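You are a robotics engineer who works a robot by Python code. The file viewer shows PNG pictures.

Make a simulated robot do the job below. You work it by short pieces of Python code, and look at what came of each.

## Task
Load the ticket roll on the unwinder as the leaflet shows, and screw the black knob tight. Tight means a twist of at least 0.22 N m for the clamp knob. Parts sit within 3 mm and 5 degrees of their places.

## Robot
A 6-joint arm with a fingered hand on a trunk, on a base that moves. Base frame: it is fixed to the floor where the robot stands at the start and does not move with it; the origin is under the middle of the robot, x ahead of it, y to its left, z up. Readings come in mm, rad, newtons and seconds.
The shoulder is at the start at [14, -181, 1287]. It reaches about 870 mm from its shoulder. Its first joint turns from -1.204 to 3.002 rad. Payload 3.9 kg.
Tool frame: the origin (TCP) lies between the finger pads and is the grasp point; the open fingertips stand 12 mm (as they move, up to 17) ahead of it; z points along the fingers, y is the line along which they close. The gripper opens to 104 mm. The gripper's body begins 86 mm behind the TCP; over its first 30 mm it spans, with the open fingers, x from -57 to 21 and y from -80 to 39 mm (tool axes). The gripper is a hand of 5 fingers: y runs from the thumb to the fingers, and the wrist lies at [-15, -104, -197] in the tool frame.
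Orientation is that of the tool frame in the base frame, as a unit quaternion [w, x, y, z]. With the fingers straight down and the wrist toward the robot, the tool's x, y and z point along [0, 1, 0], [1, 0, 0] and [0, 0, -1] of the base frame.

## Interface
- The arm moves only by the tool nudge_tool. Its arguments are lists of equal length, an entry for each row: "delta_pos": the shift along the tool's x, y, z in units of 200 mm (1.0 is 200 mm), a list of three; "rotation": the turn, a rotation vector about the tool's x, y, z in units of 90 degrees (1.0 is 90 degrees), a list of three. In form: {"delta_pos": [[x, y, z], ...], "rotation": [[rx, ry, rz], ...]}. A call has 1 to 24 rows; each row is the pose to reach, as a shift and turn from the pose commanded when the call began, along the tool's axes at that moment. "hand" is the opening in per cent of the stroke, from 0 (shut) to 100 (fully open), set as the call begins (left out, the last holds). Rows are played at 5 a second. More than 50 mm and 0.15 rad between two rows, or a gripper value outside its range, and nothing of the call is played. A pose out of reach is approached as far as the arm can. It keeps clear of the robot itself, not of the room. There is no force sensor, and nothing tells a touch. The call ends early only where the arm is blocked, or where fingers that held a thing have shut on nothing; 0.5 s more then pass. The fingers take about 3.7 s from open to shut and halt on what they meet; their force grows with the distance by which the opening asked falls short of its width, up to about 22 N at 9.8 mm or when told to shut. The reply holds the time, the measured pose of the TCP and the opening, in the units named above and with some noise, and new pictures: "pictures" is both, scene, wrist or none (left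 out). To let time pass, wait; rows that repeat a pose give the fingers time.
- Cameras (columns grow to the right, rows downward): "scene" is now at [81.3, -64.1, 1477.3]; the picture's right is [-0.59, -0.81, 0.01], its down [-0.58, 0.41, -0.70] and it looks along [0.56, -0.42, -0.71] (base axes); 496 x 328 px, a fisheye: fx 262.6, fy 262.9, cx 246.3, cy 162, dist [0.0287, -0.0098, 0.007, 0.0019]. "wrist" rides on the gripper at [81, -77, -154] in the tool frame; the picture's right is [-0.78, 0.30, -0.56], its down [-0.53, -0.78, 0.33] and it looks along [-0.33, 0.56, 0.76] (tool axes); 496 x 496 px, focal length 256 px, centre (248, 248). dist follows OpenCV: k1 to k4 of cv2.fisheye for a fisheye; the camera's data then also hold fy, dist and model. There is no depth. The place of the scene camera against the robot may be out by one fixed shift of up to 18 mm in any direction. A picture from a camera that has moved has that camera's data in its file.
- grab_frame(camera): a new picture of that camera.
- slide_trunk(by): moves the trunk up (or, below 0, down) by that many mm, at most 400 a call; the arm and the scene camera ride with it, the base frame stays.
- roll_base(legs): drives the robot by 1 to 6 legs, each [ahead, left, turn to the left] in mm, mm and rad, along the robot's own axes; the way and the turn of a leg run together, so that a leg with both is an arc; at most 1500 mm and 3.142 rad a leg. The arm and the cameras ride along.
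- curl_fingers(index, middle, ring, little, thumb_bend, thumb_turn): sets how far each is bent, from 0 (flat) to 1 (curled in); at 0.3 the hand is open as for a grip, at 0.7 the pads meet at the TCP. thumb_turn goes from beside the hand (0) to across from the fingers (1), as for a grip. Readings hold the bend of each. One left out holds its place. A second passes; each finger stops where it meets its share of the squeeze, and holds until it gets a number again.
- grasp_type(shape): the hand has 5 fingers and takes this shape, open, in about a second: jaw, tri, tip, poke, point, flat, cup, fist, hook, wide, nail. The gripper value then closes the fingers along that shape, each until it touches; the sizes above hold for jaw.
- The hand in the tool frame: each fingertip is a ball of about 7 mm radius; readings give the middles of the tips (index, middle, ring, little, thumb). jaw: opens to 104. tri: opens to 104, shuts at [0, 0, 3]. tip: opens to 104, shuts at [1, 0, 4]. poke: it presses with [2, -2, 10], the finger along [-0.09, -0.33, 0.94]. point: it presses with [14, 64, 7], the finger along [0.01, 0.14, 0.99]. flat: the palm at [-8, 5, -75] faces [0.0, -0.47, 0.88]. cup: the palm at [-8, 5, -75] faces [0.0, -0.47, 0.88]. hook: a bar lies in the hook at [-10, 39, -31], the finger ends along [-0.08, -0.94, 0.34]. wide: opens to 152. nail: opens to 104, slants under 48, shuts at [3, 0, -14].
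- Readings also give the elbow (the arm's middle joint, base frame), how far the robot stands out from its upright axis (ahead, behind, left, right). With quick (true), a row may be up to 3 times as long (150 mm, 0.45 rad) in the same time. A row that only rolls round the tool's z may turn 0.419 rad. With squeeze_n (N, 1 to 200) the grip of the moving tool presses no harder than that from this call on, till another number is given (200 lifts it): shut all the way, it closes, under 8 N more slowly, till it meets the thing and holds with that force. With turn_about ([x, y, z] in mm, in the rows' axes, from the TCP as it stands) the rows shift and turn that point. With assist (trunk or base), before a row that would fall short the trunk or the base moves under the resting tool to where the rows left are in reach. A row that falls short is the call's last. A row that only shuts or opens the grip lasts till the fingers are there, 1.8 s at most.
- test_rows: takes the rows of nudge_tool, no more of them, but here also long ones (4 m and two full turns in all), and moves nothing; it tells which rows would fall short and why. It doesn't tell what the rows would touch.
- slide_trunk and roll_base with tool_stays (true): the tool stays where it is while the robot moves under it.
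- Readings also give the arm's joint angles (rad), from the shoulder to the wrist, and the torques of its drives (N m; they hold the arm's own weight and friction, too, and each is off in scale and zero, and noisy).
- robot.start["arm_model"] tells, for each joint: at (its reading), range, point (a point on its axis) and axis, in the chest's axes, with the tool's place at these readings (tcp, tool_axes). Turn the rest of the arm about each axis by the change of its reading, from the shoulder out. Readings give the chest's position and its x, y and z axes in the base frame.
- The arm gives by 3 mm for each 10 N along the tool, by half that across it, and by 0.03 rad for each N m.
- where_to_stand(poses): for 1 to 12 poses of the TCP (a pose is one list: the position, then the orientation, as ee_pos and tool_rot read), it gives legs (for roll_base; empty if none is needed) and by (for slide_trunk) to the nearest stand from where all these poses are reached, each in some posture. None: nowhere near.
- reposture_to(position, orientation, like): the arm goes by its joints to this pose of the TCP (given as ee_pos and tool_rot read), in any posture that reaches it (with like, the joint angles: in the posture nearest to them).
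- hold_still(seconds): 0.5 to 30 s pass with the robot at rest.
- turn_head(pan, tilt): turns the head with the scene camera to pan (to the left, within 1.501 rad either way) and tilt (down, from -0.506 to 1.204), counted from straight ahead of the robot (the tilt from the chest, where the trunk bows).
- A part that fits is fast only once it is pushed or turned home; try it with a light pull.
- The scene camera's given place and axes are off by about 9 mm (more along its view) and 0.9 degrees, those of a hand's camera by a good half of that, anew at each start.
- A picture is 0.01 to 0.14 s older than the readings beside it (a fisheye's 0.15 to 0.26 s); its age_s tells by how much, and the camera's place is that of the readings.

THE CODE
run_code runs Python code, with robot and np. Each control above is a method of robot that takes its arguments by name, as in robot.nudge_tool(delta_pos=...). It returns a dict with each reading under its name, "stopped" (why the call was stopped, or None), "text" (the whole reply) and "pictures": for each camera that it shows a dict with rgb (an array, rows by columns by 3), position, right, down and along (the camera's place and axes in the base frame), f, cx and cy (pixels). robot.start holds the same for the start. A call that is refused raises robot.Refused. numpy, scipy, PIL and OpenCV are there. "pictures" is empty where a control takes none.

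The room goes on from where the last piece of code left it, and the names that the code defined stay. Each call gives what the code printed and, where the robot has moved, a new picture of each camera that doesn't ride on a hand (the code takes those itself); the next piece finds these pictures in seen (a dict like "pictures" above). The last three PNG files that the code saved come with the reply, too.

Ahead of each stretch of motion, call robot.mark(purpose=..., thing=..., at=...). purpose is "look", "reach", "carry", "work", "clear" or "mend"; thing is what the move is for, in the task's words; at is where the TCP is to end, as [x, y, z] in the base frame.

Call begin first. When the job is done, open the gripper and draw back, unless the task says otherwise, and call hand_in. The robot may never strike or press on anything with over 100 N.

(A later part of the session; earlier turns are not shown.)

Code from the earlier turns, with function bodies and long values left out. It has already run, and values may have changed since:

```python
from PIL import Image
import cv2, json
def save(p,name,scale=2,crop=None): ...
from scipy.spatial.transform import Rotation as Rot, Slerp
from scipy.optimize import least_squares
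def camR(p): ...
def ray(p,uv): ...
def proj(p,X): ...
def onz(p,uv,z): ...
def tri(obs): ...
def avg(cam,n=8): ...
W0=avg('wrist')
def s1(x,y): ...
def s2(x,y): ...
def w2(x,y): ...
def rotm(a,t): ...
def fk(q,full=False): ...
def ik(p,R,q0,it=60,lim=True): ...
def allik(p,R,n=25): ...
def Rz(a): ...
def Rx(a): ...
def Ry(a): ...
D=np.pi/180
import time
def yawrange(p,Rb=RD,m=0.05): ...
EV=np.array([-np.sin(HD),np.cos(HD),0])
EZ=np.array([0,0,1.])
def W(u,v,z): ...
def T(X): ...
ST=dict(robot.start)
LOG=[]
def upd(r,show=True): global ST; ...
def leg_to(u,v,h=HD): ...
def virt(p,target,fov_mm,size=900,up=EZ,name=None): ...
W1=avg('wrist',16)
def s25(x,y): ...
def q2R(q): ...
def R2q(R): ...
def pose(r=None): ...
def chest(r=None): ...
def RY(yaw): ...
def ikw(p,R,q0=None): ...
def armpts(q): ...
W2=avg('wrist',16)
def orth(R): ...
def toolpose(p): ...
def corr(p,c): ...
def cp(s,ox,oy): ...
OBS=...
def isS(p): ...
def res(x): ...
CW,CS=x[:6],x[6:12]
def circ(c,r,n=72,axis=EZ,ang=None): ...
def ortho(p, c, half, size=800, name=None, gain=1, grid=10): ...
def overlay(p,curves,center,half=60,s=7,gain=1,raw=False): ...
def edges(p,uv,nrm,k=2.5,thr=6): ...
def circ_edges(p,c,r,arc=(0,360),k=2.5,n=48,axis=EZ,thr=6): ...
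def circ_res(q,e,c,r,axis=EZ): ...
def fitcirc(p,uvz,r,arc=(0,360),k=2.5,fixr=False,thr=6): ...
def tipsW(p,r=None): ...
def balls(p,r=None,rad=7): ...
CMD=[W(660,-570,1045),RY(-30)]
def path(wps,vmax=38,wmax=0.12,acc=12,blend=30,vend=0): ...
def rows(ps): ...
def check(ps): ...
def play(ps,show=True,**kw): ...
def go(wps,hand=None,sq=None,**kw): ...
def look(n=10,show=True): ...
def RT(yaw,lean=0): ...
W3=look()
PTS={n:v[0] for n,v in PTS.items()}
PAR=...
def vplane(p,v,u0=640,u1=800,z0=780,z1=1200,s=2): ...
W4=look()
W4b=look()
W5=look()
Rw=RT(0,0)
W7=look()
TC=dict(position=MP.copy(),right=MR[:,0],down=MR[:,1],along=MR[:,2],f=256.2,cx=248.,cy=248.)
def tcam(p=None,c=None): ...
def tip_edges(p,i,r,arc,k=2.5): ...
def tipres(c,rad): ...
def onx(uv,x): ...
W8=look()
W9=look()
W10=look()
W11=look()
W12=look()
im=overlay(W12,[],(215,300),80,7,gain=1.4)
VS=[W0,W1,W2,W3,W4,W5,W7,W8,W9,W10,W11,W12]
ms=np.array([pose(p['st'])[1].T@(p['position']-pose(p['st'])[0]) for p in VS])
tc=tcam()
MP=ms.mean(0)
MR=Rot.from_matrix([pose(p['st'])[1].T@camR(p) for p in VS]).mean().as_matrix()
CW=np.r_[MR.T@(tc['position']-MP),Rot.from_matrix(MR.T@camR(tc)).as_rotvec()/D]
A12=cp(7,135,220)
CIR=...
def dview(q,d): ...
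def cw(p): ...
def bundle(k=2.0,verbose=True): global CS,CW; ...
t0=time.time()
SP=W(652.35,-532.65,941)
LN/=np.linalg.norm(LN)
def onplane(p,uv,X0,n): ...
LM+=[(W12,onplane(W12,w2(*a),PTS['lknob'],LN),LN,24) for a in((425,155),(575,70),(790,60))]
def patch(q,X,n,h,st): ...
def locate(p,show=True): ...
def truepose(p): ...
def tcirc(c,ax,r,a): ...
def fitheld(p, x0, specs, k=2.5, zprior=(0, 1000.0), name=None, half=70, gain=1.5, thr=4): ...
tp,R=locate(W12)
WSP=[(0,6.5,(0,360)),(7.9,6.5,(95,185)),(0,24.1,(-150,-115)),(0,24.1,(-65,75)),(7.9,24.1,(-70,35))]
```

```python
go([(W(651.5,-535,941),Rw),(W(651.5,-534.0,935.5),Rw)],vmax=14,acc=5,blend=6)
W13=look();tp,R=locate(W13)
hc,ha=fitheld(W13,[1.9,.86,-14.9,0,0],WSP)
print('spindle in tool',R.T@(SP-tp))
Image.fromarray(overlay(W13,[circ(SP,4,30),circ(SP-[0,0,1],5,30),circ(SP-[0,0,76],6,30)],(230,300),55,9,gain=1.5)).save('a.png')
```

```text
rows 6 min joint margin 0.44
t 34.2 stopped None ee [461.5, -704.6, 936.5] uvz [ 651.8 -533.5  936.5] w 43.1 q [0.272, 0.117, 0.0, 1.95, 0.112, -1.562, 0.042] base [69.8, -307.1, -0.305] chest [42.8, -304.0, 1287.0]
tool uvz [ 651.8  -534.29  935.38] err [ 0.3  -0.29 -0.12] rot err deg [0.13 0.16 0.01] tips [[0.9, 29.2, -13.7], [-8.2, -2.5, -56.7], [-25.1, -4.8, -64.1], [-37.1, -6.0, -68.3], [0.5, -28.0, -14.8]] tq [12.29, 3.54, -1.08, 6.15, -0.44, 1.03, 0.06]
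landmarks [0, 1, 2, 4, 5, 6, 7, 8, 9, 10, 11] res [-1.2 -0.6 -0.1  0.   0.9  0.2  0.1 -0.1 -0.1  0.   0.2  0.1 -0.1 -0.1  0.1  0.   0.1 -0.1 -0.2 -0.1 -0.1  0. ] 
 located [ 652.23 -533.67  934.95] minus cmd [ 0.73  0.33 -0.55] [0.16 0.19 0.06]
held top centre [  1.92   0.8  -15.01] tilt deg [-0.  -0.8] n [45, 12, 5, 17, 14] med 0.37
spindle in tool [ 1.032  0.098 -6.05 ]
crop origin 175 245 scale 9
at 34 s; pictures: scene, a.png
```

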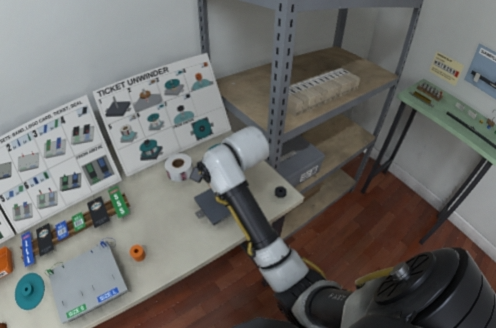

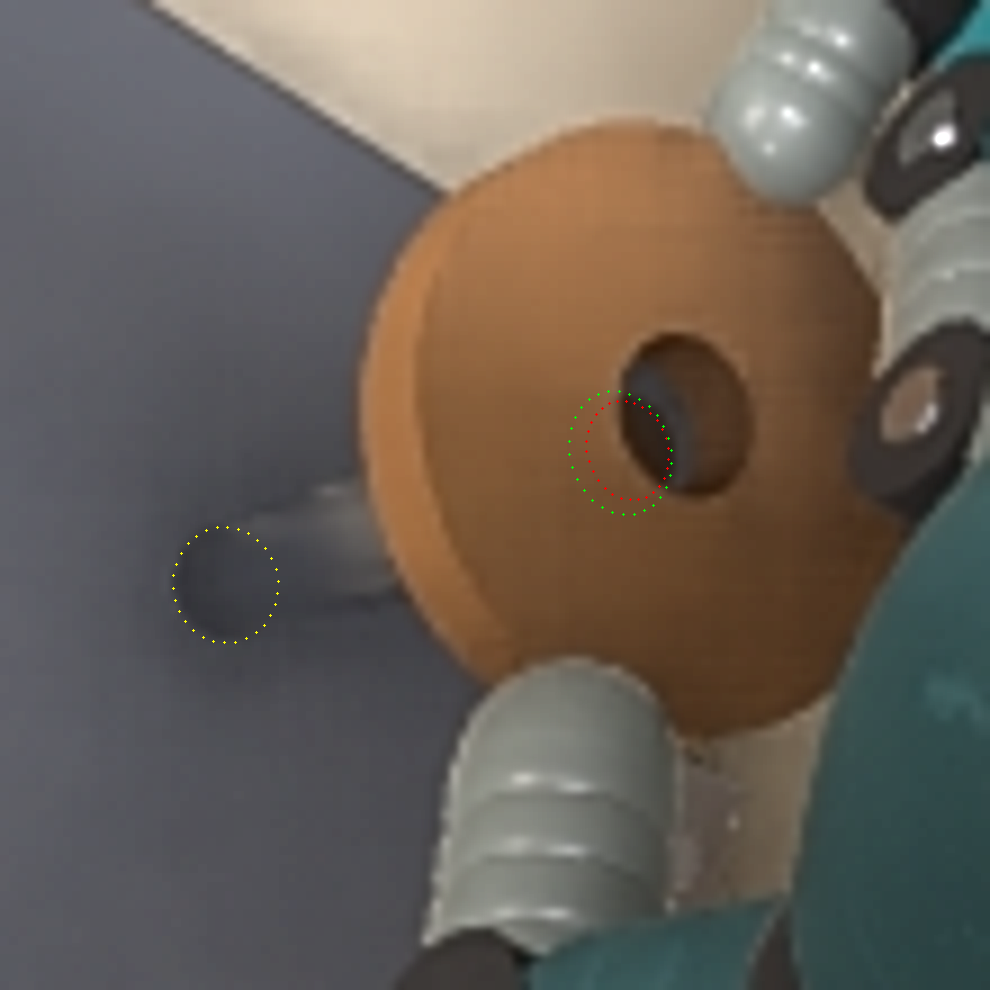

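```python
play([(W(651.0,-534.7,933),Rw),(W(650.9,-534.8,929),Rw),(W(650.9,-534.8,925.5),Rw)])
W14=look();tp,R=locate(W14)
hc,ha=fitheld(W14,[1.9,.86,-14.9,0,0],[WSP[0]]+WSP[2:])
print('spindle in tool',R.T@(SP-tp))
Image.fromarray(overlay(W14,[circ(SP,4,30),circ(SP-[0,0,1],5,30),circ(SP-[0,0,76],6,30)],(260,290),70,7,gain=1.5)).save('a.png')
q=tcam();print('DIP face',onx(cp(9,175,245)(910,400),-1),'PIP face',onx(cp(9,175,245)(935,130),-1))
```

```text
t 35.1 stopped None ee [460.5, -706.7, 925.4] uvz [ 651.5 -535.8  925.4] w 43.1 q [0.255, 0.124, 0.0, 1.937, 0.117, -1.532, 0.042] base [69.8, -307.1, -0.305] chest [42.8, -303.9, 1287.0]
tool uvz [ 652.05 -536.73  924.98] err [ 1.15 -1.93 -0.52] rot err deg [0.11 0.11 0.01] tips [[0.9, 29.2, -13.7], [-8.2, -2.5, -56.7], [-25.1, -4.8, -64.1], [-37.1, -6.0, -68.3], [0.5, -28.0, -14.8]] tq [11.79, 5.19, -0.81, 6.08, -0.38, 1.07, 0.13]
landmarks [1, 2, 4, 5, 6, 7, 8, 9, 10, 11] res [-0.1 -0.2  0.1  0.1  0.1  0.1 -0.2 -0.   0.3  0.   0.  -0.   0.  -0.1 -0.1 -0.1 -0.1 -0.2 -0.1  0.3] 
 located [ 651.69 -535.71  925.82] minus cmd [ 0.79 -0.91  0.32] [0.17 0.11 0.1 ]
held top centre [  1.94   0.82 -14.97] tilt deg [-0.1 -0.9] n [37, 5, 17, 13] med 0.34
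spindle in tool [  3.103   0.636 -15.168]
crop origin 190 220 scale 7
DIP face [ -1.     -1.956 -39.326] PIP face [ -1.     23.789 -33.158]
at 35 s; pictures: scene, a.png
```

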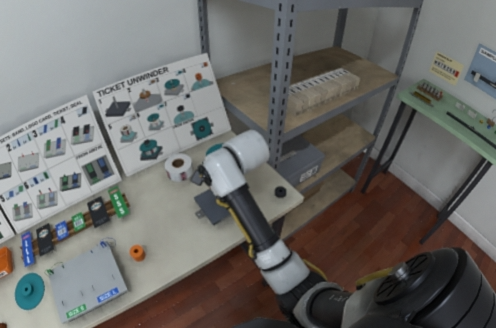

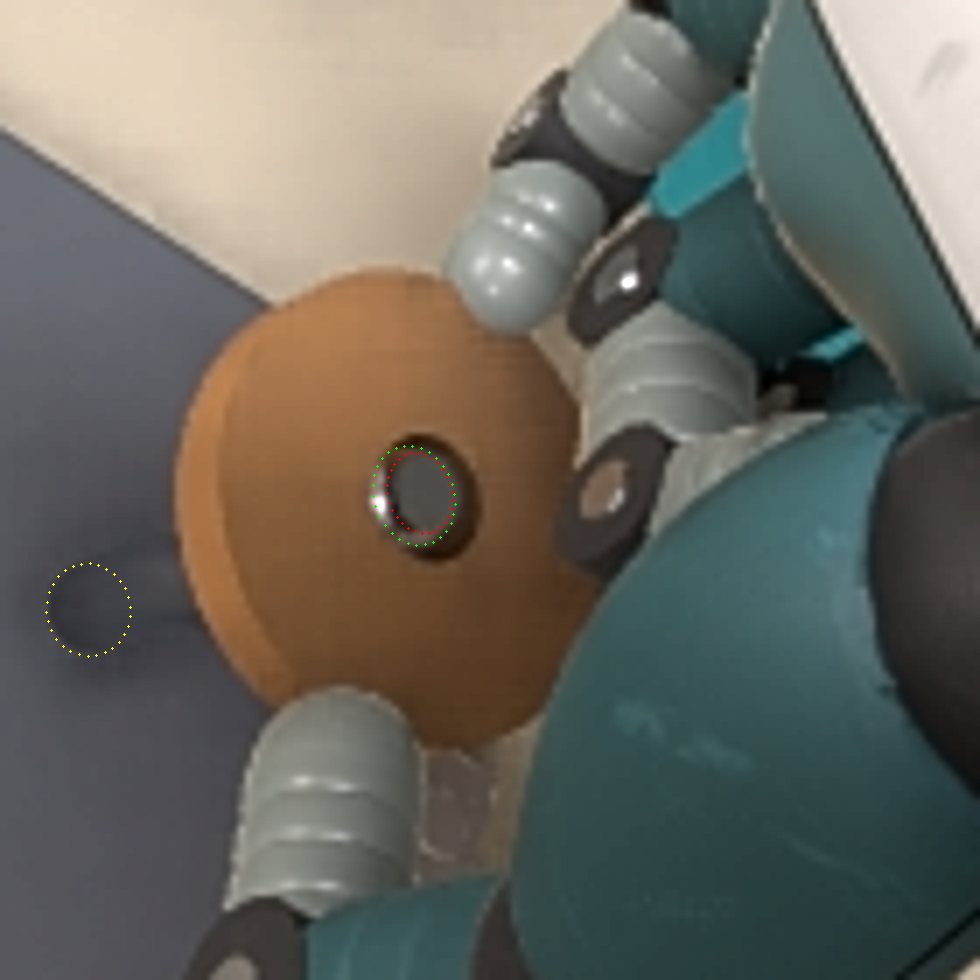

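```python
play([(W(650.9,-534.1,923.5),Rw),(W(650.9,-534.1,920),Rw),(W(650.9,-534.1,916),Rw)])
W15=look();tp,R=locate(W15)
hc,ha=fitheld(W15,[1.9,.86,-14.9,0,0],WSP[2:])
print('spindle in tool',R.T@(SP-tp))
Image.fromarray(overlay(W15,[circ(SP,4,30)],(260,290),70,7,gain=1.5)).save('a.png')
```

```text
t 36.4 stopped None ee [460.5, -705.9, 916.8] uvz [ 651.2 -535.   916.8] w 43.1 q [0.239, 0.115, 0.0, 1.925, 0.105, -1.499, 0.035] base [69.8, -307.1, -0.305] chest [42.8, -303.9, 1287.0]
tool uvz [ 651.67 -535.93  916.74] err [ 0.77 -1.83  0.74] rot err deg [-0.08 -0.18 -0.11] tips [[0.9, 29.2, -13.7], [-8.2, -2.5, -56.7], [-25.1, -4.8, -64.1], [-37.1, -6.0, -68.3], [0.5, -28.0, -14.8]] tq [12.68, 3.7, -1.07, 5.83, -0.47, 0.89, 0.06]
landmarks [1, 2, 4, 5, 6, 7, 8, 9, 10, 11] res [-0.4 -0.1  0.3  0.1  0.   0.1 -0.1  0.1  0.5  0.2 -0.1  0.1  0.2 -0.1 -0.  -0.1 -0.2 -0.1 -0.2 -0.7] 
 located [ 651.79 -535.03  916.02] minus cmd [ 0.89 -0.93  0.02] [-0.06 -0.15  0.14]
held top centre [  1.83   0.93 -14.46] tilt deg [ 0.4 -1. ] n [5, 15, 14] med 0.44
spindle in tool [  2.35    0.637 -24.977]
crop origin 190 220 scale 7
at 36 s; pictures: scene, a.png
```

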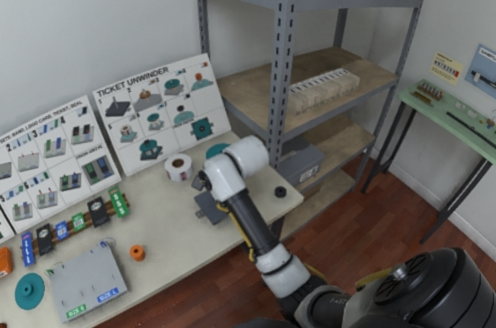

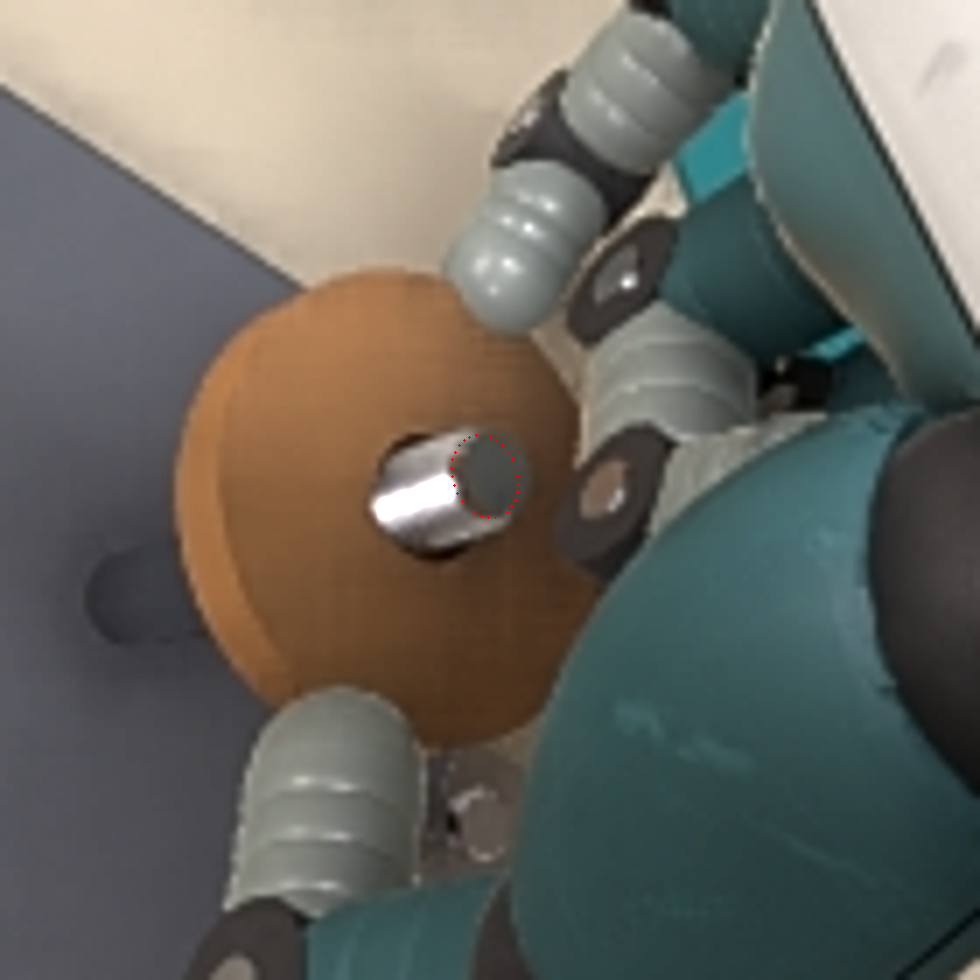

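```python
q=tcam();print([onx(w2(*a),x).round(0) for a in((594,480),(615,520),(648,552)) for x in(12,20)])
pv=np.array([1.3,0.8,-14.]);P0=CMD[0]+CMD[1]@pv+W(0,0.3,0)
ps=[]
for dz,l in[(1,3),(3,7),(6,11),(12,13),(21,13),(30,13),(38,13),(43,13)]:
    R=RT(0,-l);ps.append((P0-[0,0,dz]-R@pv,R))
check(ps);play(ps)
W16=look();tp,R=locate(W16);print('spindle in tool',R.T@(SP-tp))
Image.fromarray(overlay(W16,[circ(SP,4,30)],(275,280),80,6,gain=1.5)).save('a.png')
```

```text
[array([ 12.,  17., -65.]), array([ 20.,   7., -76.]), array([ 12.,  -1., -78.]), array([ 20., -10., -87.]), array([ 12., -14., -90.]), array([ 20., -22., -98.])]
rows 8 min joint margin 0.52
t 38.3 stopped None ee [462.8, -701.7, 873.0] uvz [ 652.2 -530.3  873. ] w 43.1 q [0.166, 0.257, 0.0, 1.843, 0.417, -1.319, 0.159] base [69.8, -307.1, -0.305] chest [42.4, -304.3, 1287.0]
tool uvz [ 651.04 -533.2   874.64] err [ 0.14 -2.58  1.58] rot err deg [-0.06 -0.19 -0.07] tips [[0.9, 29.2, -13.7], [-8.2, -2.5, -56.7], [-25.1, -4.8, -64.1], [-37.1, -6.0, -68.3], [0.5, -28.0, -14.8]] tq [10.72, 6.04, -1.3, 6.23, -0.25, 1.05, 0.06]
landmarks [0, 1, 2, 3, 4, 5, 7, 8, 9] res [ 0.   0.3 -0.3  0.3 -0.1 -0.2  0.2 -0.1  0.3 -0.1 -0.1  0.  -0.1  0.2  0.  -0.1  0.  -0.1] 
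 located [ 651.8  -530.01  873.48] minus cmd [0.9  0.61 0.41] [ 0.06 -0.09  0.04]
spindle in tool [ 12.686   0.654 -66.372]
crop origin 195 200 scale 6
at 38 s; pictures: scene, a.png
```

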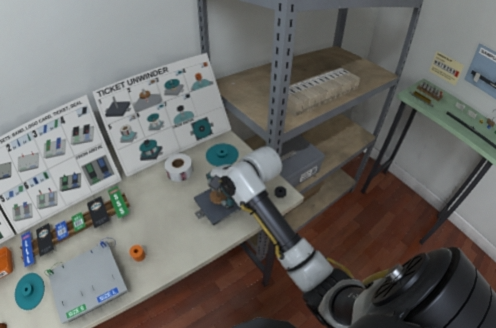

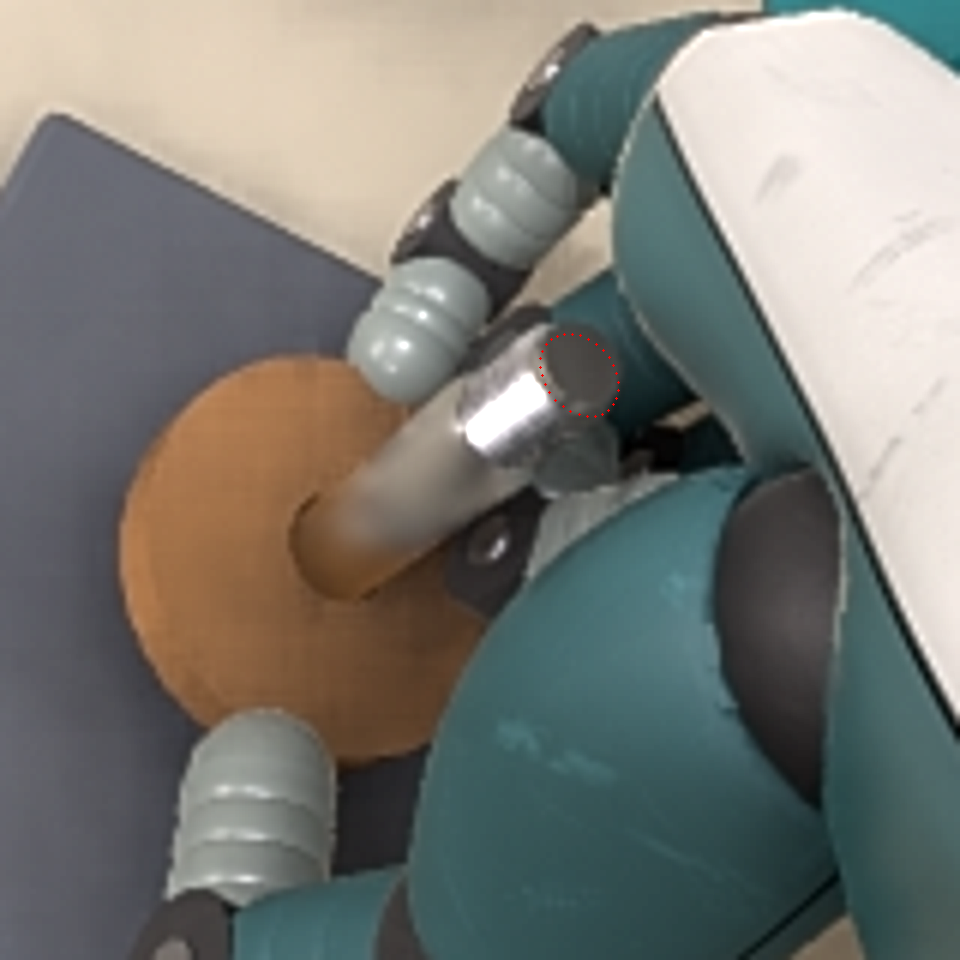

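```python
robot.mark(purpose='clear',thing='washer',at=W(655,-540,965).tolist())
play([(CMD[0]-[0,0,2.5],CMD[1])]*2,hand=56)
Rd=RT(-10,0)
print(ikw(W(820,-651,865),Rd,ST['joint angles']))
robot.mark(purpose='reach',thing='lower disc',at=W(820,-651,866).tolist())
go([(W(651,-533,975),RT(0,-8)),(W(760,-610,975),RT(-6,0)),(W(817,-650,915),Rd)],vmax=36,acc=9,blend=30)
upd(robot.grasp_type(shape='tri'))
W17=look();tp,R=locate(W17)
print(fitcirc(W17,(PAR['du'],PAR['dv'],PAR['hz']),6.4),fitcirc(W17,(PAR['du'],PAR['dv'],850),57,(60,150)))
save(W17,'w.png',2);S5=avg('scene');save(S5,'s.png',8,(160,130,280,240))
```

```text
t 39.2 stopped None ee [461.8, -702.8, 870.6] uvz [ 651.5 -531.7  870.6] w 57.7 q [0.166, 0.258, 0.0, 1.834, 0.421, -1.309, 0.155] base [69.8, -307.1, -0.305] chest [42.5, -304.2, 1287.0]
(array([ 0.839,  0.227,  0.   ,  0.734,  0.15 , -0.928,  0.005]), np.float64(2.9840600940775643e-06))
rows 13 min joint margin 0.39
t 42.3 stopped None ee [587.3, -867.2, 914.1] uvz [ 820.6 -650.8  914.1] w 58.4 q [0.812, 0.241, 0.0, 0.956, 0.152, -1.119, 0.031] base [69.8, -307.1, -0.305] chest [44.7, -303.3, 1286.8]
t 43.2 stopped None ee [585.7, -866.7, 915.3] uvz [ 818.9 -650.8  915.3] w 95.1 q [0.812, 0.243, 0.0, 0.955, 0.152, -1.117, 0.03] base [69.8, -307.1, -0.305] chest [44.6, -303.4, 1286.8]
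tool uvz [ 819.14 -650.28  915.03] err [ 2.14 -0.28  0.03] rot err deg [0.02 0.06 0.05] tips [[7.6, 54.0, 3.3], [-9.5, 52.3, 4.6], [-25.7, -7.1, -56.2], [-36.5, -8.7, -61.9], [0.3, -59.2, 2.1]] tq [20.09, 6.81, -1.1, 6.8, -0.46, 1.0, 0.13]
landmarks [4, 5, 7] res [-0.   0.   0.1 -0.  -0.  -0. ] 
 located [ 819.28 -650.2   915.72] minus cmd [ 2.28 -0.2   0.72] [0.02 0.03 0.05]
[ 820.09 -649.79  865.22    6.35   48.      0.1 ] [ 820.01 -649.72  850.     56.99   48.      0.09]
at 45 s; pictures: scene, w.png, s.png
```

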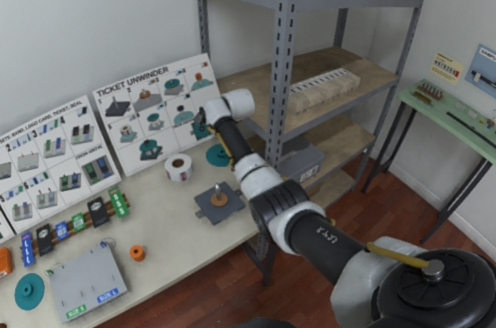

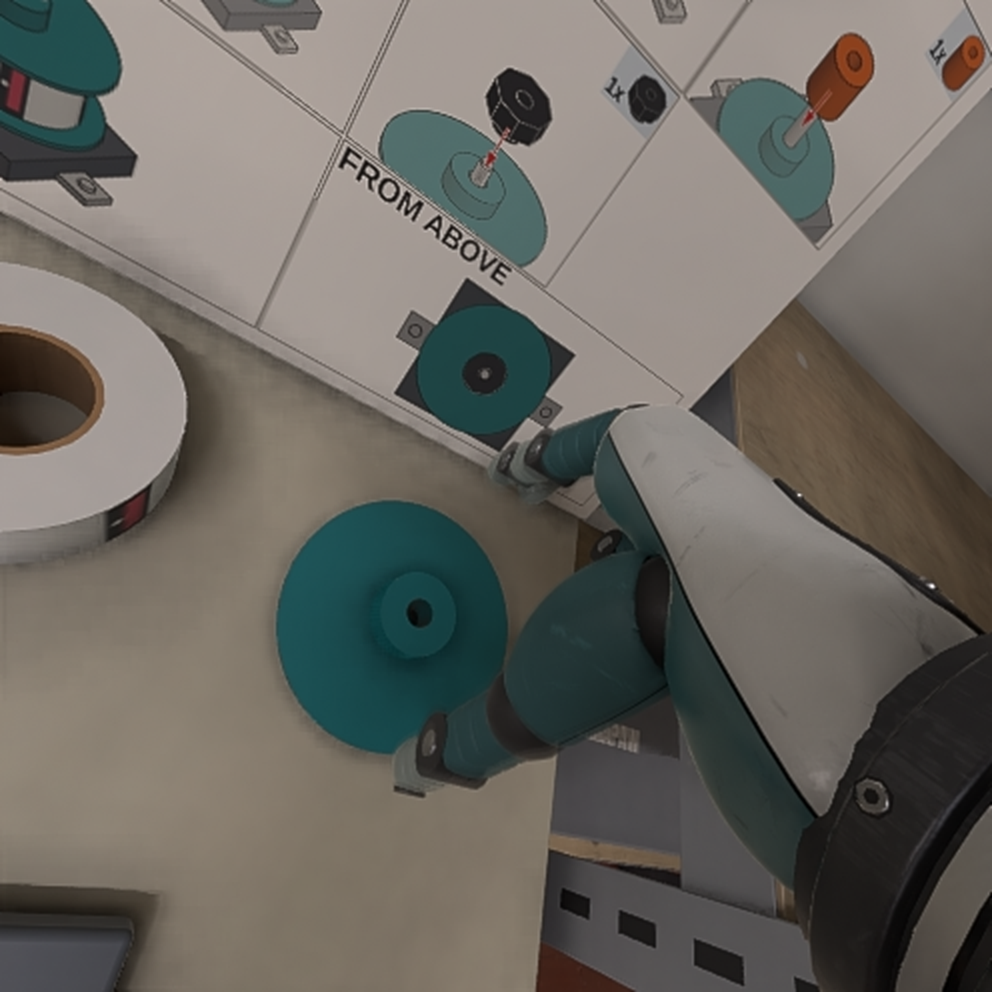

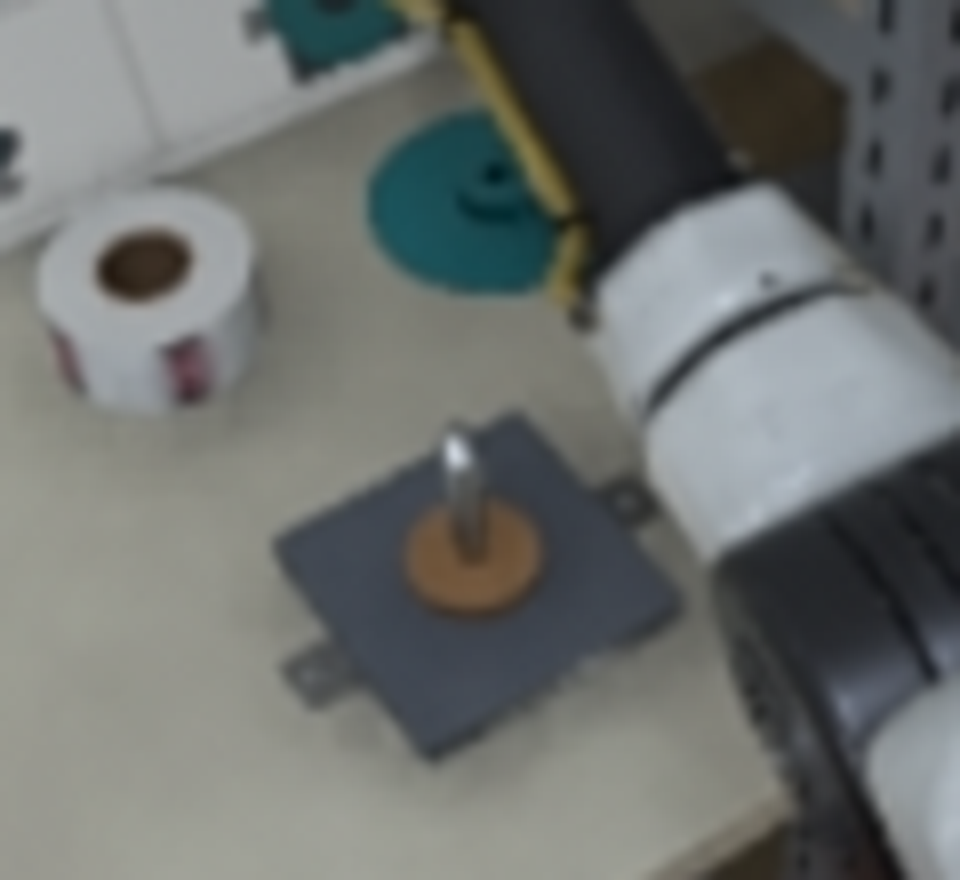

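```python
print(fitcirc(W17,(820,-649.8,865.2),18.5,(-150,30),thr=3))
cL=fitcirc(W0,(691.4,95.9,853),57,k=4);print(cL)
def discmodel(u,v): return [circ(W(u,v,853.3),57),circ(W(u,v,865.2),18.5,40),circ(W(u,v,853.3),18.5,40),circ(W(u,v,865.2),6.4,20)]
a=overlay(W0,discmodel(cL[0],cL[1]),W(cL[0],cL[1],858),36,8,gain=1.5);b=overlay(W2,discmodel(PAR['du'],PAR['dv']),W(820,-651,858),36,8,gain=1.8)
a2=overlay(W0,[],W(cL[0],cL[1],858),36,8,gain=1.5);b2=overlay(W2,[],W(820,-651,858),36,8,gain=1.8)
Image.fromarray(np.vstack([np.hstack([a,b]),np.hstack([a2,b2])])).save('a.png')
def leaf(p,c,hw,hh,s):
    e1=np.cross(LN,EV);e1/=np.linalg.norm(e1);e1*=np.sign(e1[2]);a,b=np.meshgrid(np.arange(-hw,hw,1/s),np.arange(-hh,hh,1/s))
    uv=proj(cw(p),(c-a[...,None]*EV-b[...,None]*e1).reshape(-1,3)).reshape(*a.shape,2).astype(np.float32)
    return np.clip(cv2.remap(p['rgb'],uv[...,0],uv[...,1],cv2.INTER_LANCZOS4)*1.5,0,255).astype(np.uint8)
Image.fromarray(leaf(W12,PTS['lknob']+EV*25,190,150,3.6)).save('b.png')
```

```text
[ 820.15 -649.84  865.2    18.58   48.      0.1 ]
[692.29  94.69 853.    57.72  48.     0.15]
crop origin 150 169 scale 8
crop origin 172 183 scale 8
crop origin 150 169 scale 8
crop origin 172 183 scale 8
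at 45 s; pictures: a.png, b.png
```

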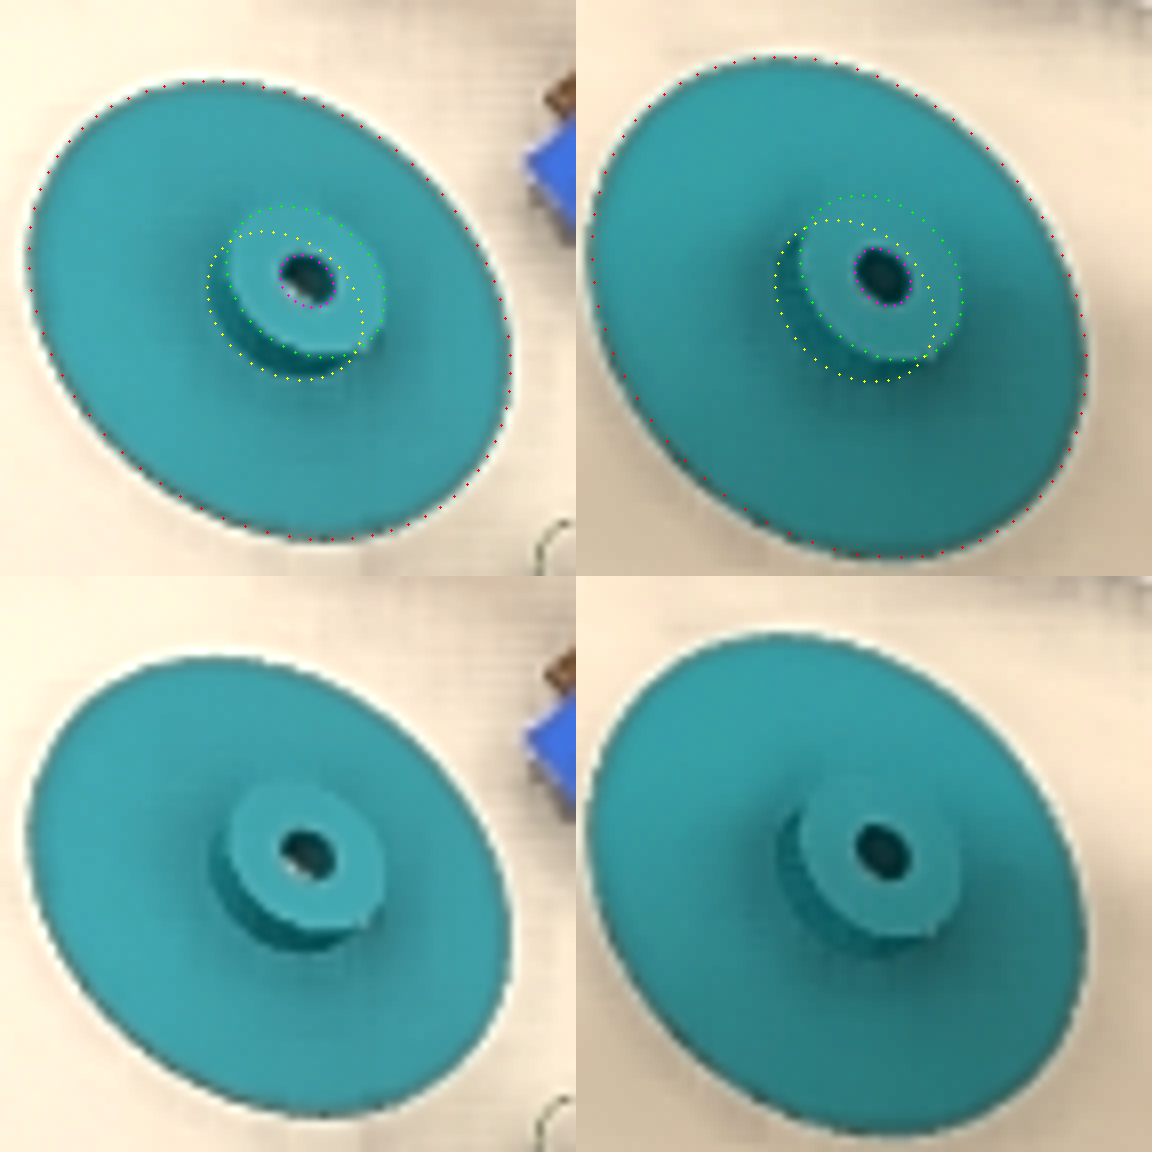

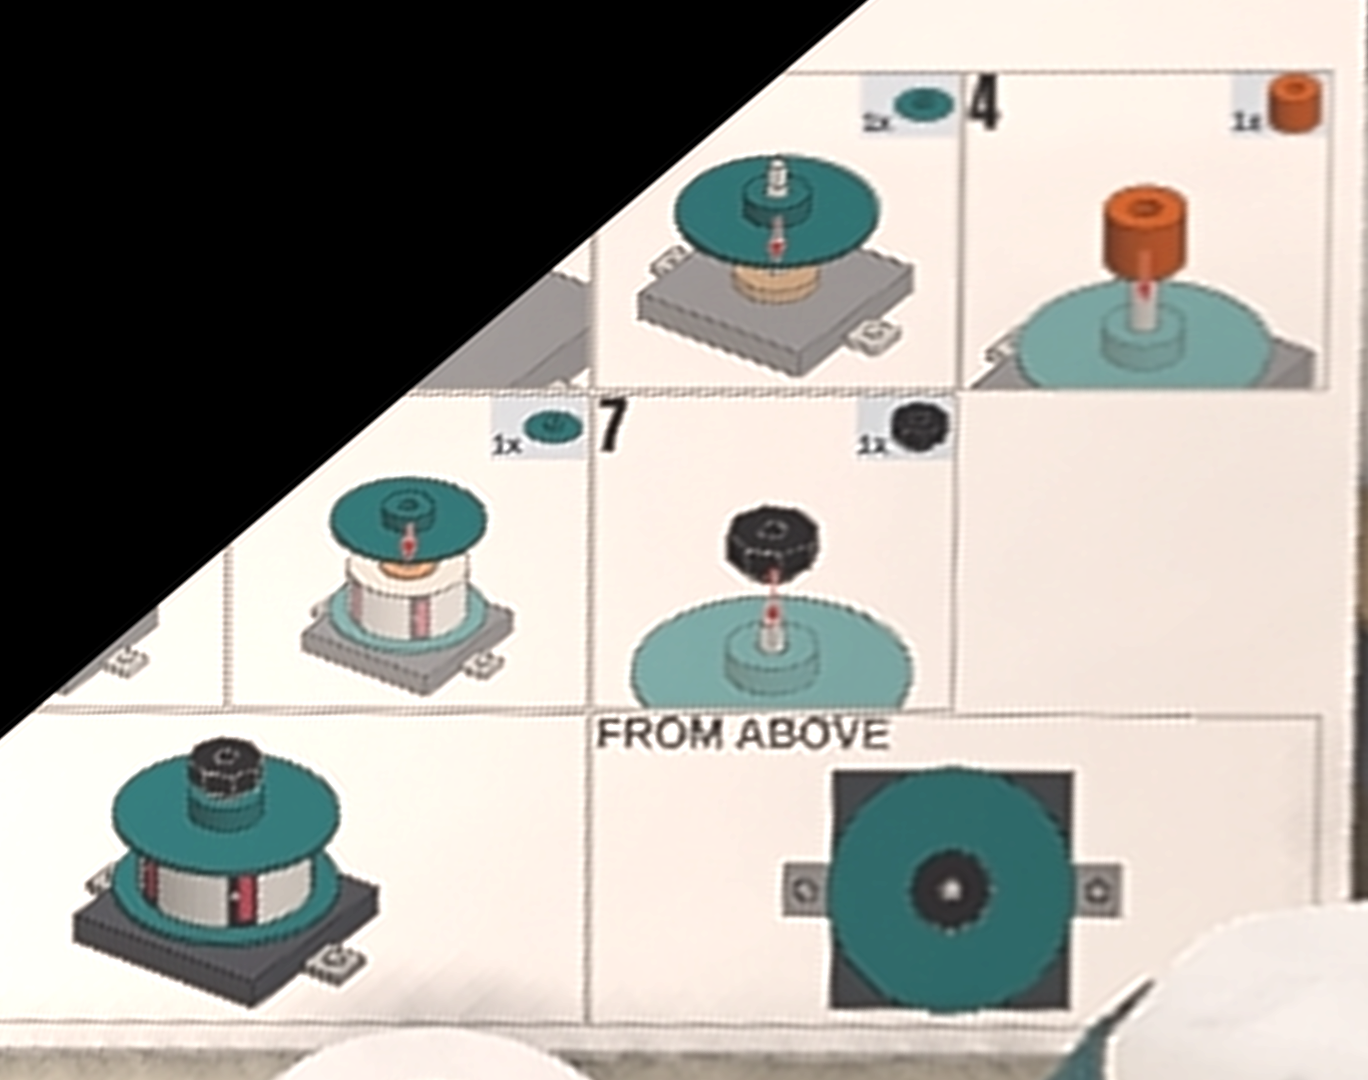

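```python
go([(W(818.0,-650,866),Rd)],hand=48,vmax=10,acc=4)
W18=look();tp,R=locate(W18)
DSP=[(0,6.45,(0,360)),(0,18.55,(-40,60)),(11.9,57,(40,85)),(15.2,57,(-70,10))]
hc,ha=fitheld(W18,[0,0,0.8,0,0],DSP,name='a.png',half=85)
```

```text
rows 7 min joint margin 0.63
t 49.1 stopped None ee [587.4, -866.9, 866.2] uvz [ 820.6 -650.5  866.2] w 49.0 q [0.812, 0.227, 0.0, 0.801, 0.148, -0.963, 0.014] base [69.8, -307.1, -0.305] chest [44.7, -303.3, 1286.8]
tool uvz [ 818.51 -650.83  866.6 ] err [ 0.51 -0.83  0.6 ] rot err deg [ 0.05 -0.01  0.12] tips [[7.7, 32.1, 3.9], [-9.3, 31.8, 4.6], [-23.7, -6.9, -55.9], [-36.5, -8.7, -61.9], [0.1, -32.4, 2.9]] tq [19.77, 7.24, -1.29, 6.94, -0.42, 0.9, 0.02]
landmarks [4] res [-0. -0.] 
 located [ 819.54 -649.62  866.78] minus cmd [1.54 0.38 0.78] [ 0.07 -0.03  0.16]
held top centre [-0.12  0.23  1.29] tilt deg [-0.3  0.1] n [45, 13, 12, 20] med 0.37
crop origin 155 211 scale 5
at 49 s; pictures: scene, a.png
```

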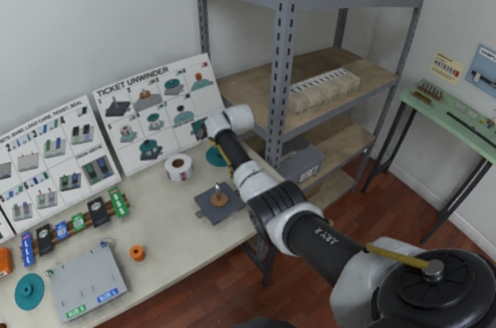

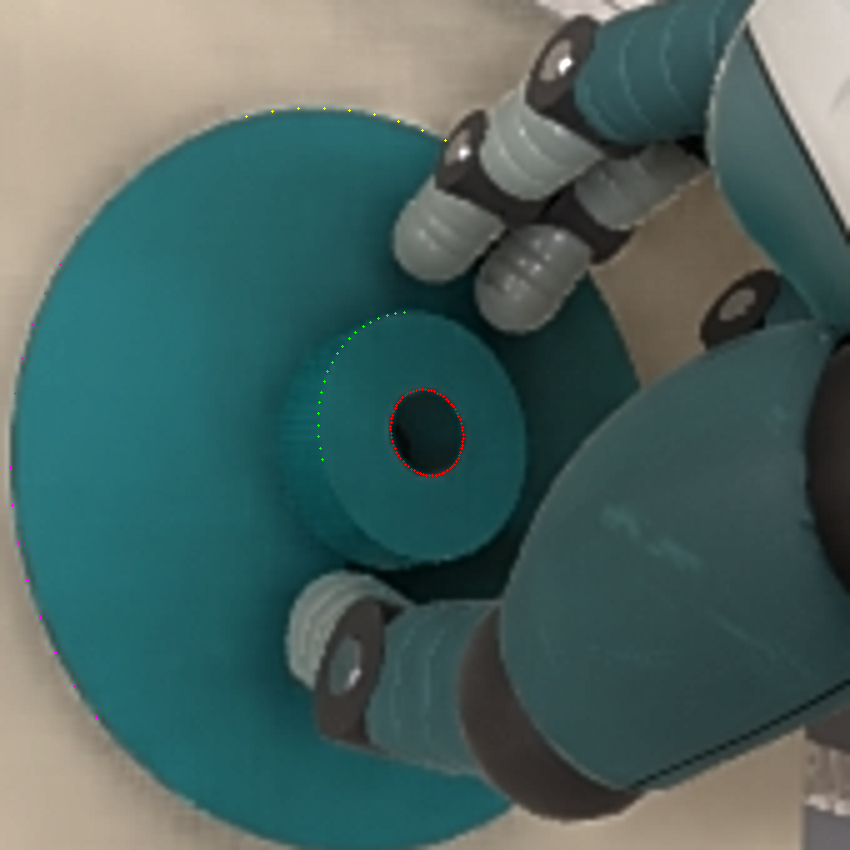

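```python
play([(W(818.0,-650,863.8),Rd)]*3,hand=0,squeeze_n=8)
W19=look();hc,ha=fitheld(W19,[0,0,-0.5,0,0],DSP)
robot.mark(purpose='carry',thing='lower disc',at=W(652.4,-532.6,889).tolist())
r=play([(W(818,-650,z),Rd) for z in(868,876,888,900)])
W20=look();hc,ha=fitheld(W20,[*hc,0,0],DSP,name='a.png',half=90,k=4)
```

```text
t 50.1 stopped None ee [586.0, -866.9, 864.2] uvz [ 819.3 -650.9  864.2] w 30.6 q [0.815, 0.229, 0.0, 0.789, 0.152, -0.956, 0.01] base [69.9, -307.1, -0.305] chest [44.3, -303.0, 1286.9]
tool uvz [ 819.28 -651.47  866.75] err [ 1.28 -1.47  2.95] rot err deg [ 0.1  -0.03  0.04] tips [[9.4, 23.0, 4.5], [-9.1, 23.0, 4.6], [-23.7, -6.4, -55.2], [-36.2, -8.4, -61.7], [0.5, -25.1, 3.6]] tq [18.6, 6.6, -1.06, 6.09, -0.44, 0.79, 0.09]
held top centre [ 1.4  -0.41  0.49] tilt deg [-0.3  0.1] n [45, 11, 12, 20] med 0.37
t 51.5 stopped None ee [585.2, -866.2, 900.5] uvz [ 818.3 -650.5  900.5] w 29.6 q [0.803, 0.239, 0.0, 0.925, 0.15, -1.079, 0.028] base [69.8, -307.1, -0.305] chest [44.6, -303.4, 1286.8]
tool uvz [ 816.78 -650.58  901.94] err [-1.22 -0.58  1.94] rot err deg [0.1  0.08 0.07] tips [[8.9, 20.5, 4.2], [-9.0, 20.7, 3.3], [-25.5, -6.5, -64.9], [-37.8, -6.6, -69.8], [0.2, -23.9, 3.1]] tq [20.83, 6.21, -1.17, 6.55, -0.45, 1.18, 0.06]
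held top centre [0.87 0.2  1.49] tilt deg [-1.   0.5] n [45, 12, 12, 20] med 0.38
crop origin 148 206 scale 5
at 51 s; pictures: scene, a.png
```

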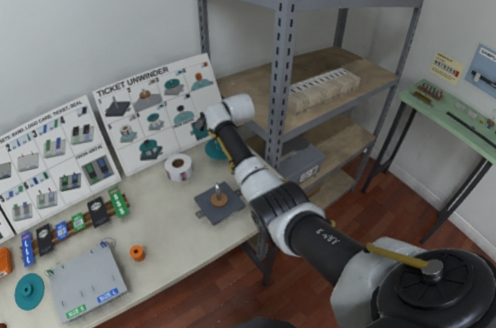

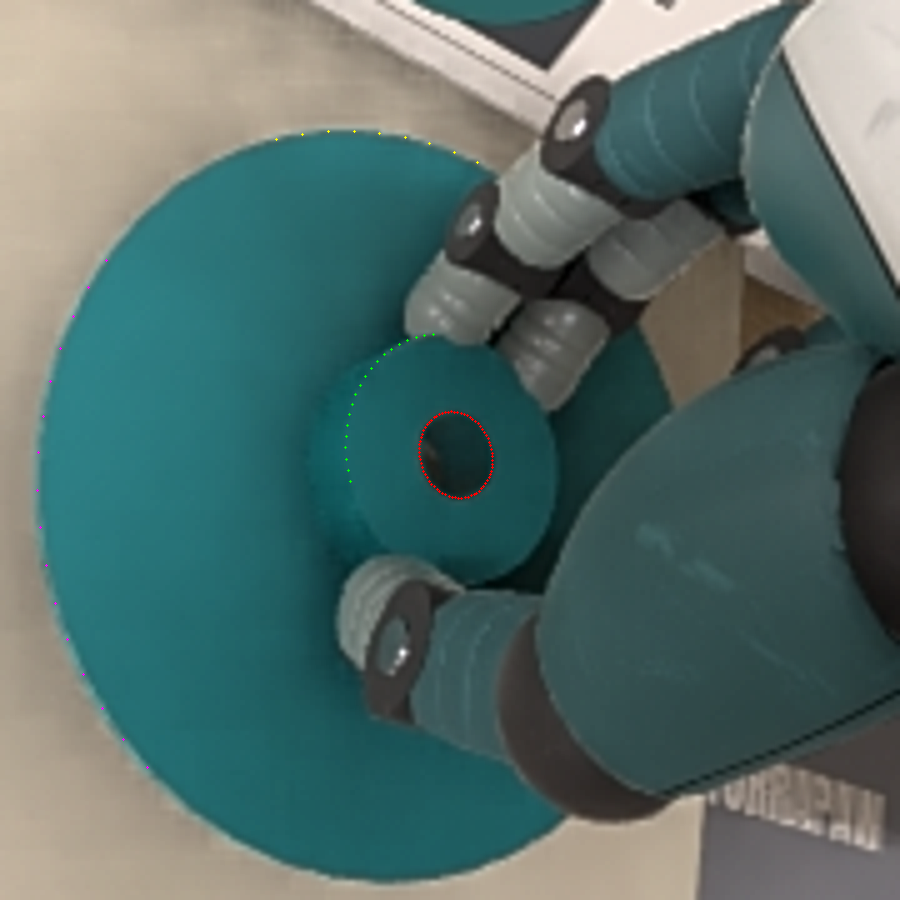

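```python
go([(W(735,-595,915),RT(-5,0))],vmax=22,acc=6)
W21=look();hc,ha=fitheld(W21,[*hc,0,0],DSP,name='a.png',half=90,k=4)
```

```text
rows 8 min joint margin 0.63
t 53.6 stopped None ee [523.6, -789.4, 915.5] uvz [ 736.5 -595.7  915.5] w 29.6 q [0.48, 0.216, 0.0, 1.534, 0.162, -1.354, 0.073] base [69.8, -307.1, -0.305] chest [43.1, -304.8, 1286.9]
tool uvz [ 735.24 -595.2   915.59] err [ 0.24 -0.2   0.59] rot err deg [ 0.12 -0.16 -0.28] tips [[8.9, 20.5, 4.2], [-9.0, 20.7, 3.3], [-25.6, -5.3, -64.5], [-37.8, -6.6, -69.8], [0.2, -23.9, 3.1]] tq [16.93, 6.4, -1.11, 6.22, -0.54, 1.07, 0.08]
held top centre [ 1.4  -0.4   0.46] tilt deg [-1.4  0.3] n [44, 9, 12, 20] med 0.63
crop origin 148 206 scale 5
at 54 s; pictures: scene, a.png
```

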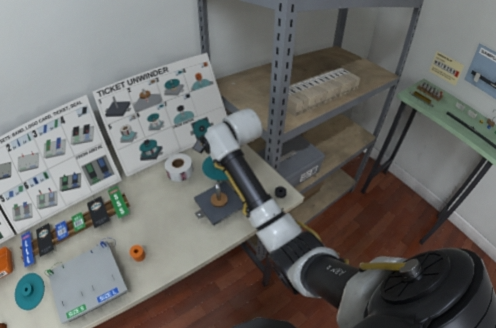

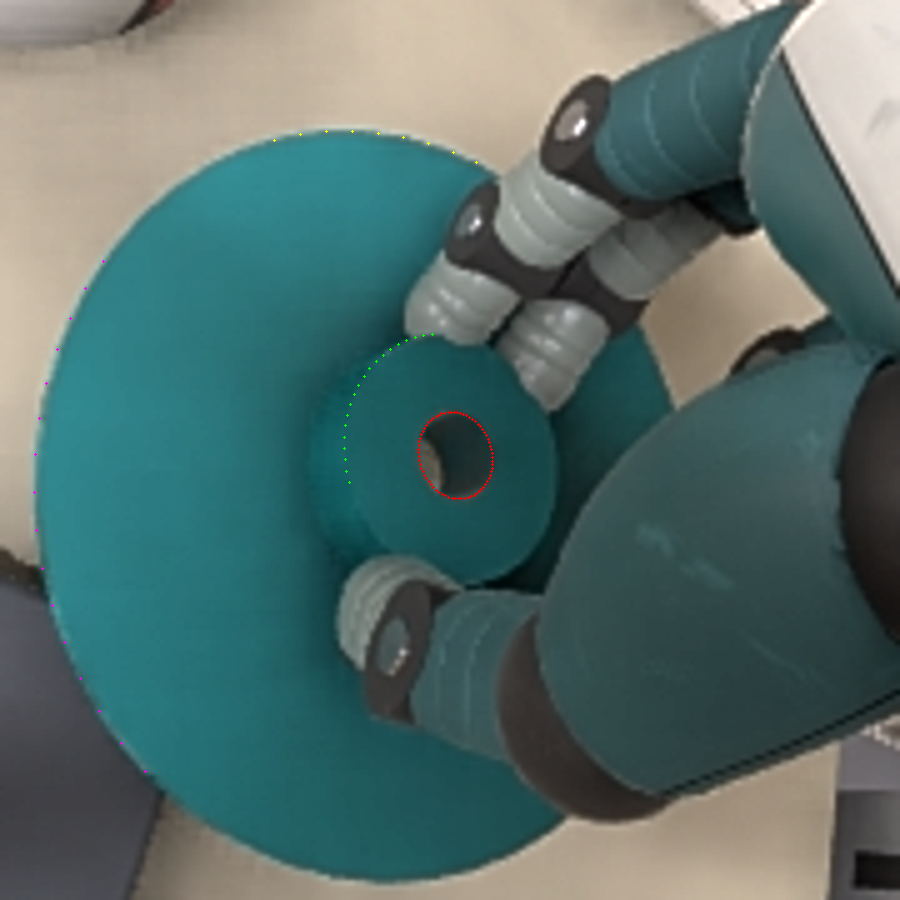

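```python
DSP=[(0,6.45,(0,360)),(0,18.55,(-40,60)),(11.9,57,(50,85)),(15.2,57,(-105,30)),(15.2,6.45,(115,160))]
go([(W(720,-585,968),RT(-3,0)),(W(660,-538,968),Rw),(W(651.5,-533.1,960.5),Rw)],vmax=22,acc=6,blend=20)
W22=look();tp,R=locate(W22)
for p in (W20,W21):fitheld(p,[*hc,0,0],DSP)
hc,ha=fitheld(W22,[*hc,0,0],DSP,name='a.png',half=110,k=3)
print('spindle in tool',R.T@(SP-tp),'hole bottom',hc+15.2*ha)
```

```text
rows 10 min joint margin 0.37
t 56.1 stopped None ee [461.8, -704.9, 959.9] uvz [ 652.2 -533.7  959.9] w 29.6 q [0.312, 0.119, 0.0, 1.99, 0.11, -1.637, 0.044] base [69.8, -307.1, -0.305] chest [42.7, -304.6, 1285.7]
tool uvz [ 651.01 -534.85  960.92] err [-0.49 -1.75  0.42] rot err deg [-0.13 -0.11 -0.1 ] tips [[8.9, 20.5, 4.2], [-9.0, 20.7, 3.3], [-25.6, -5.3, -64.5], [-37.8, -6.6, -69.8], [0.2, -23.9, 3.1]] tq [13.67, 3.45, -0.92, 5.62, -0.45, 1.08, 0.08]
landmarks [0, 1, 2, 5, 6, 7, 8, 9, 10, 11] res [-0.9 -0.3  0.   0.1  0.4  0.1 -0.   0.   0.1  0.1 -0.  -0.  -0.   0.  -0.   0.1 -0.1 -0.1  0.  -0.1] 
 located [ 652.29 -534.01  961.16] minus cmd [ 0.79 -0.91  0.66] [-0.15 -0.17 -0.01]
held top centre [0.96 0.09 1.23] tilt deg [-0.7  0.1] n [45, 12, 9, 34, 6] med 0.66
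held top centre [ 1.42 -0.4   0.4 ] tilt deg [-1.5  0.3] n [44, 9, 9, 34, 6] med 0.66
held top centre [ 1.69 -0.62 -0.22] tilt deg [-1.2 -0.1] n [45, 12, 9, 33, 6] med 0.39
crop origin 128 186 scale 4
spindle in tool [ 1.417 -0.004 20.155] hole bottom [ 1.371 -0.662 14.977]
at 56 s; pictures: scene, a.png
```

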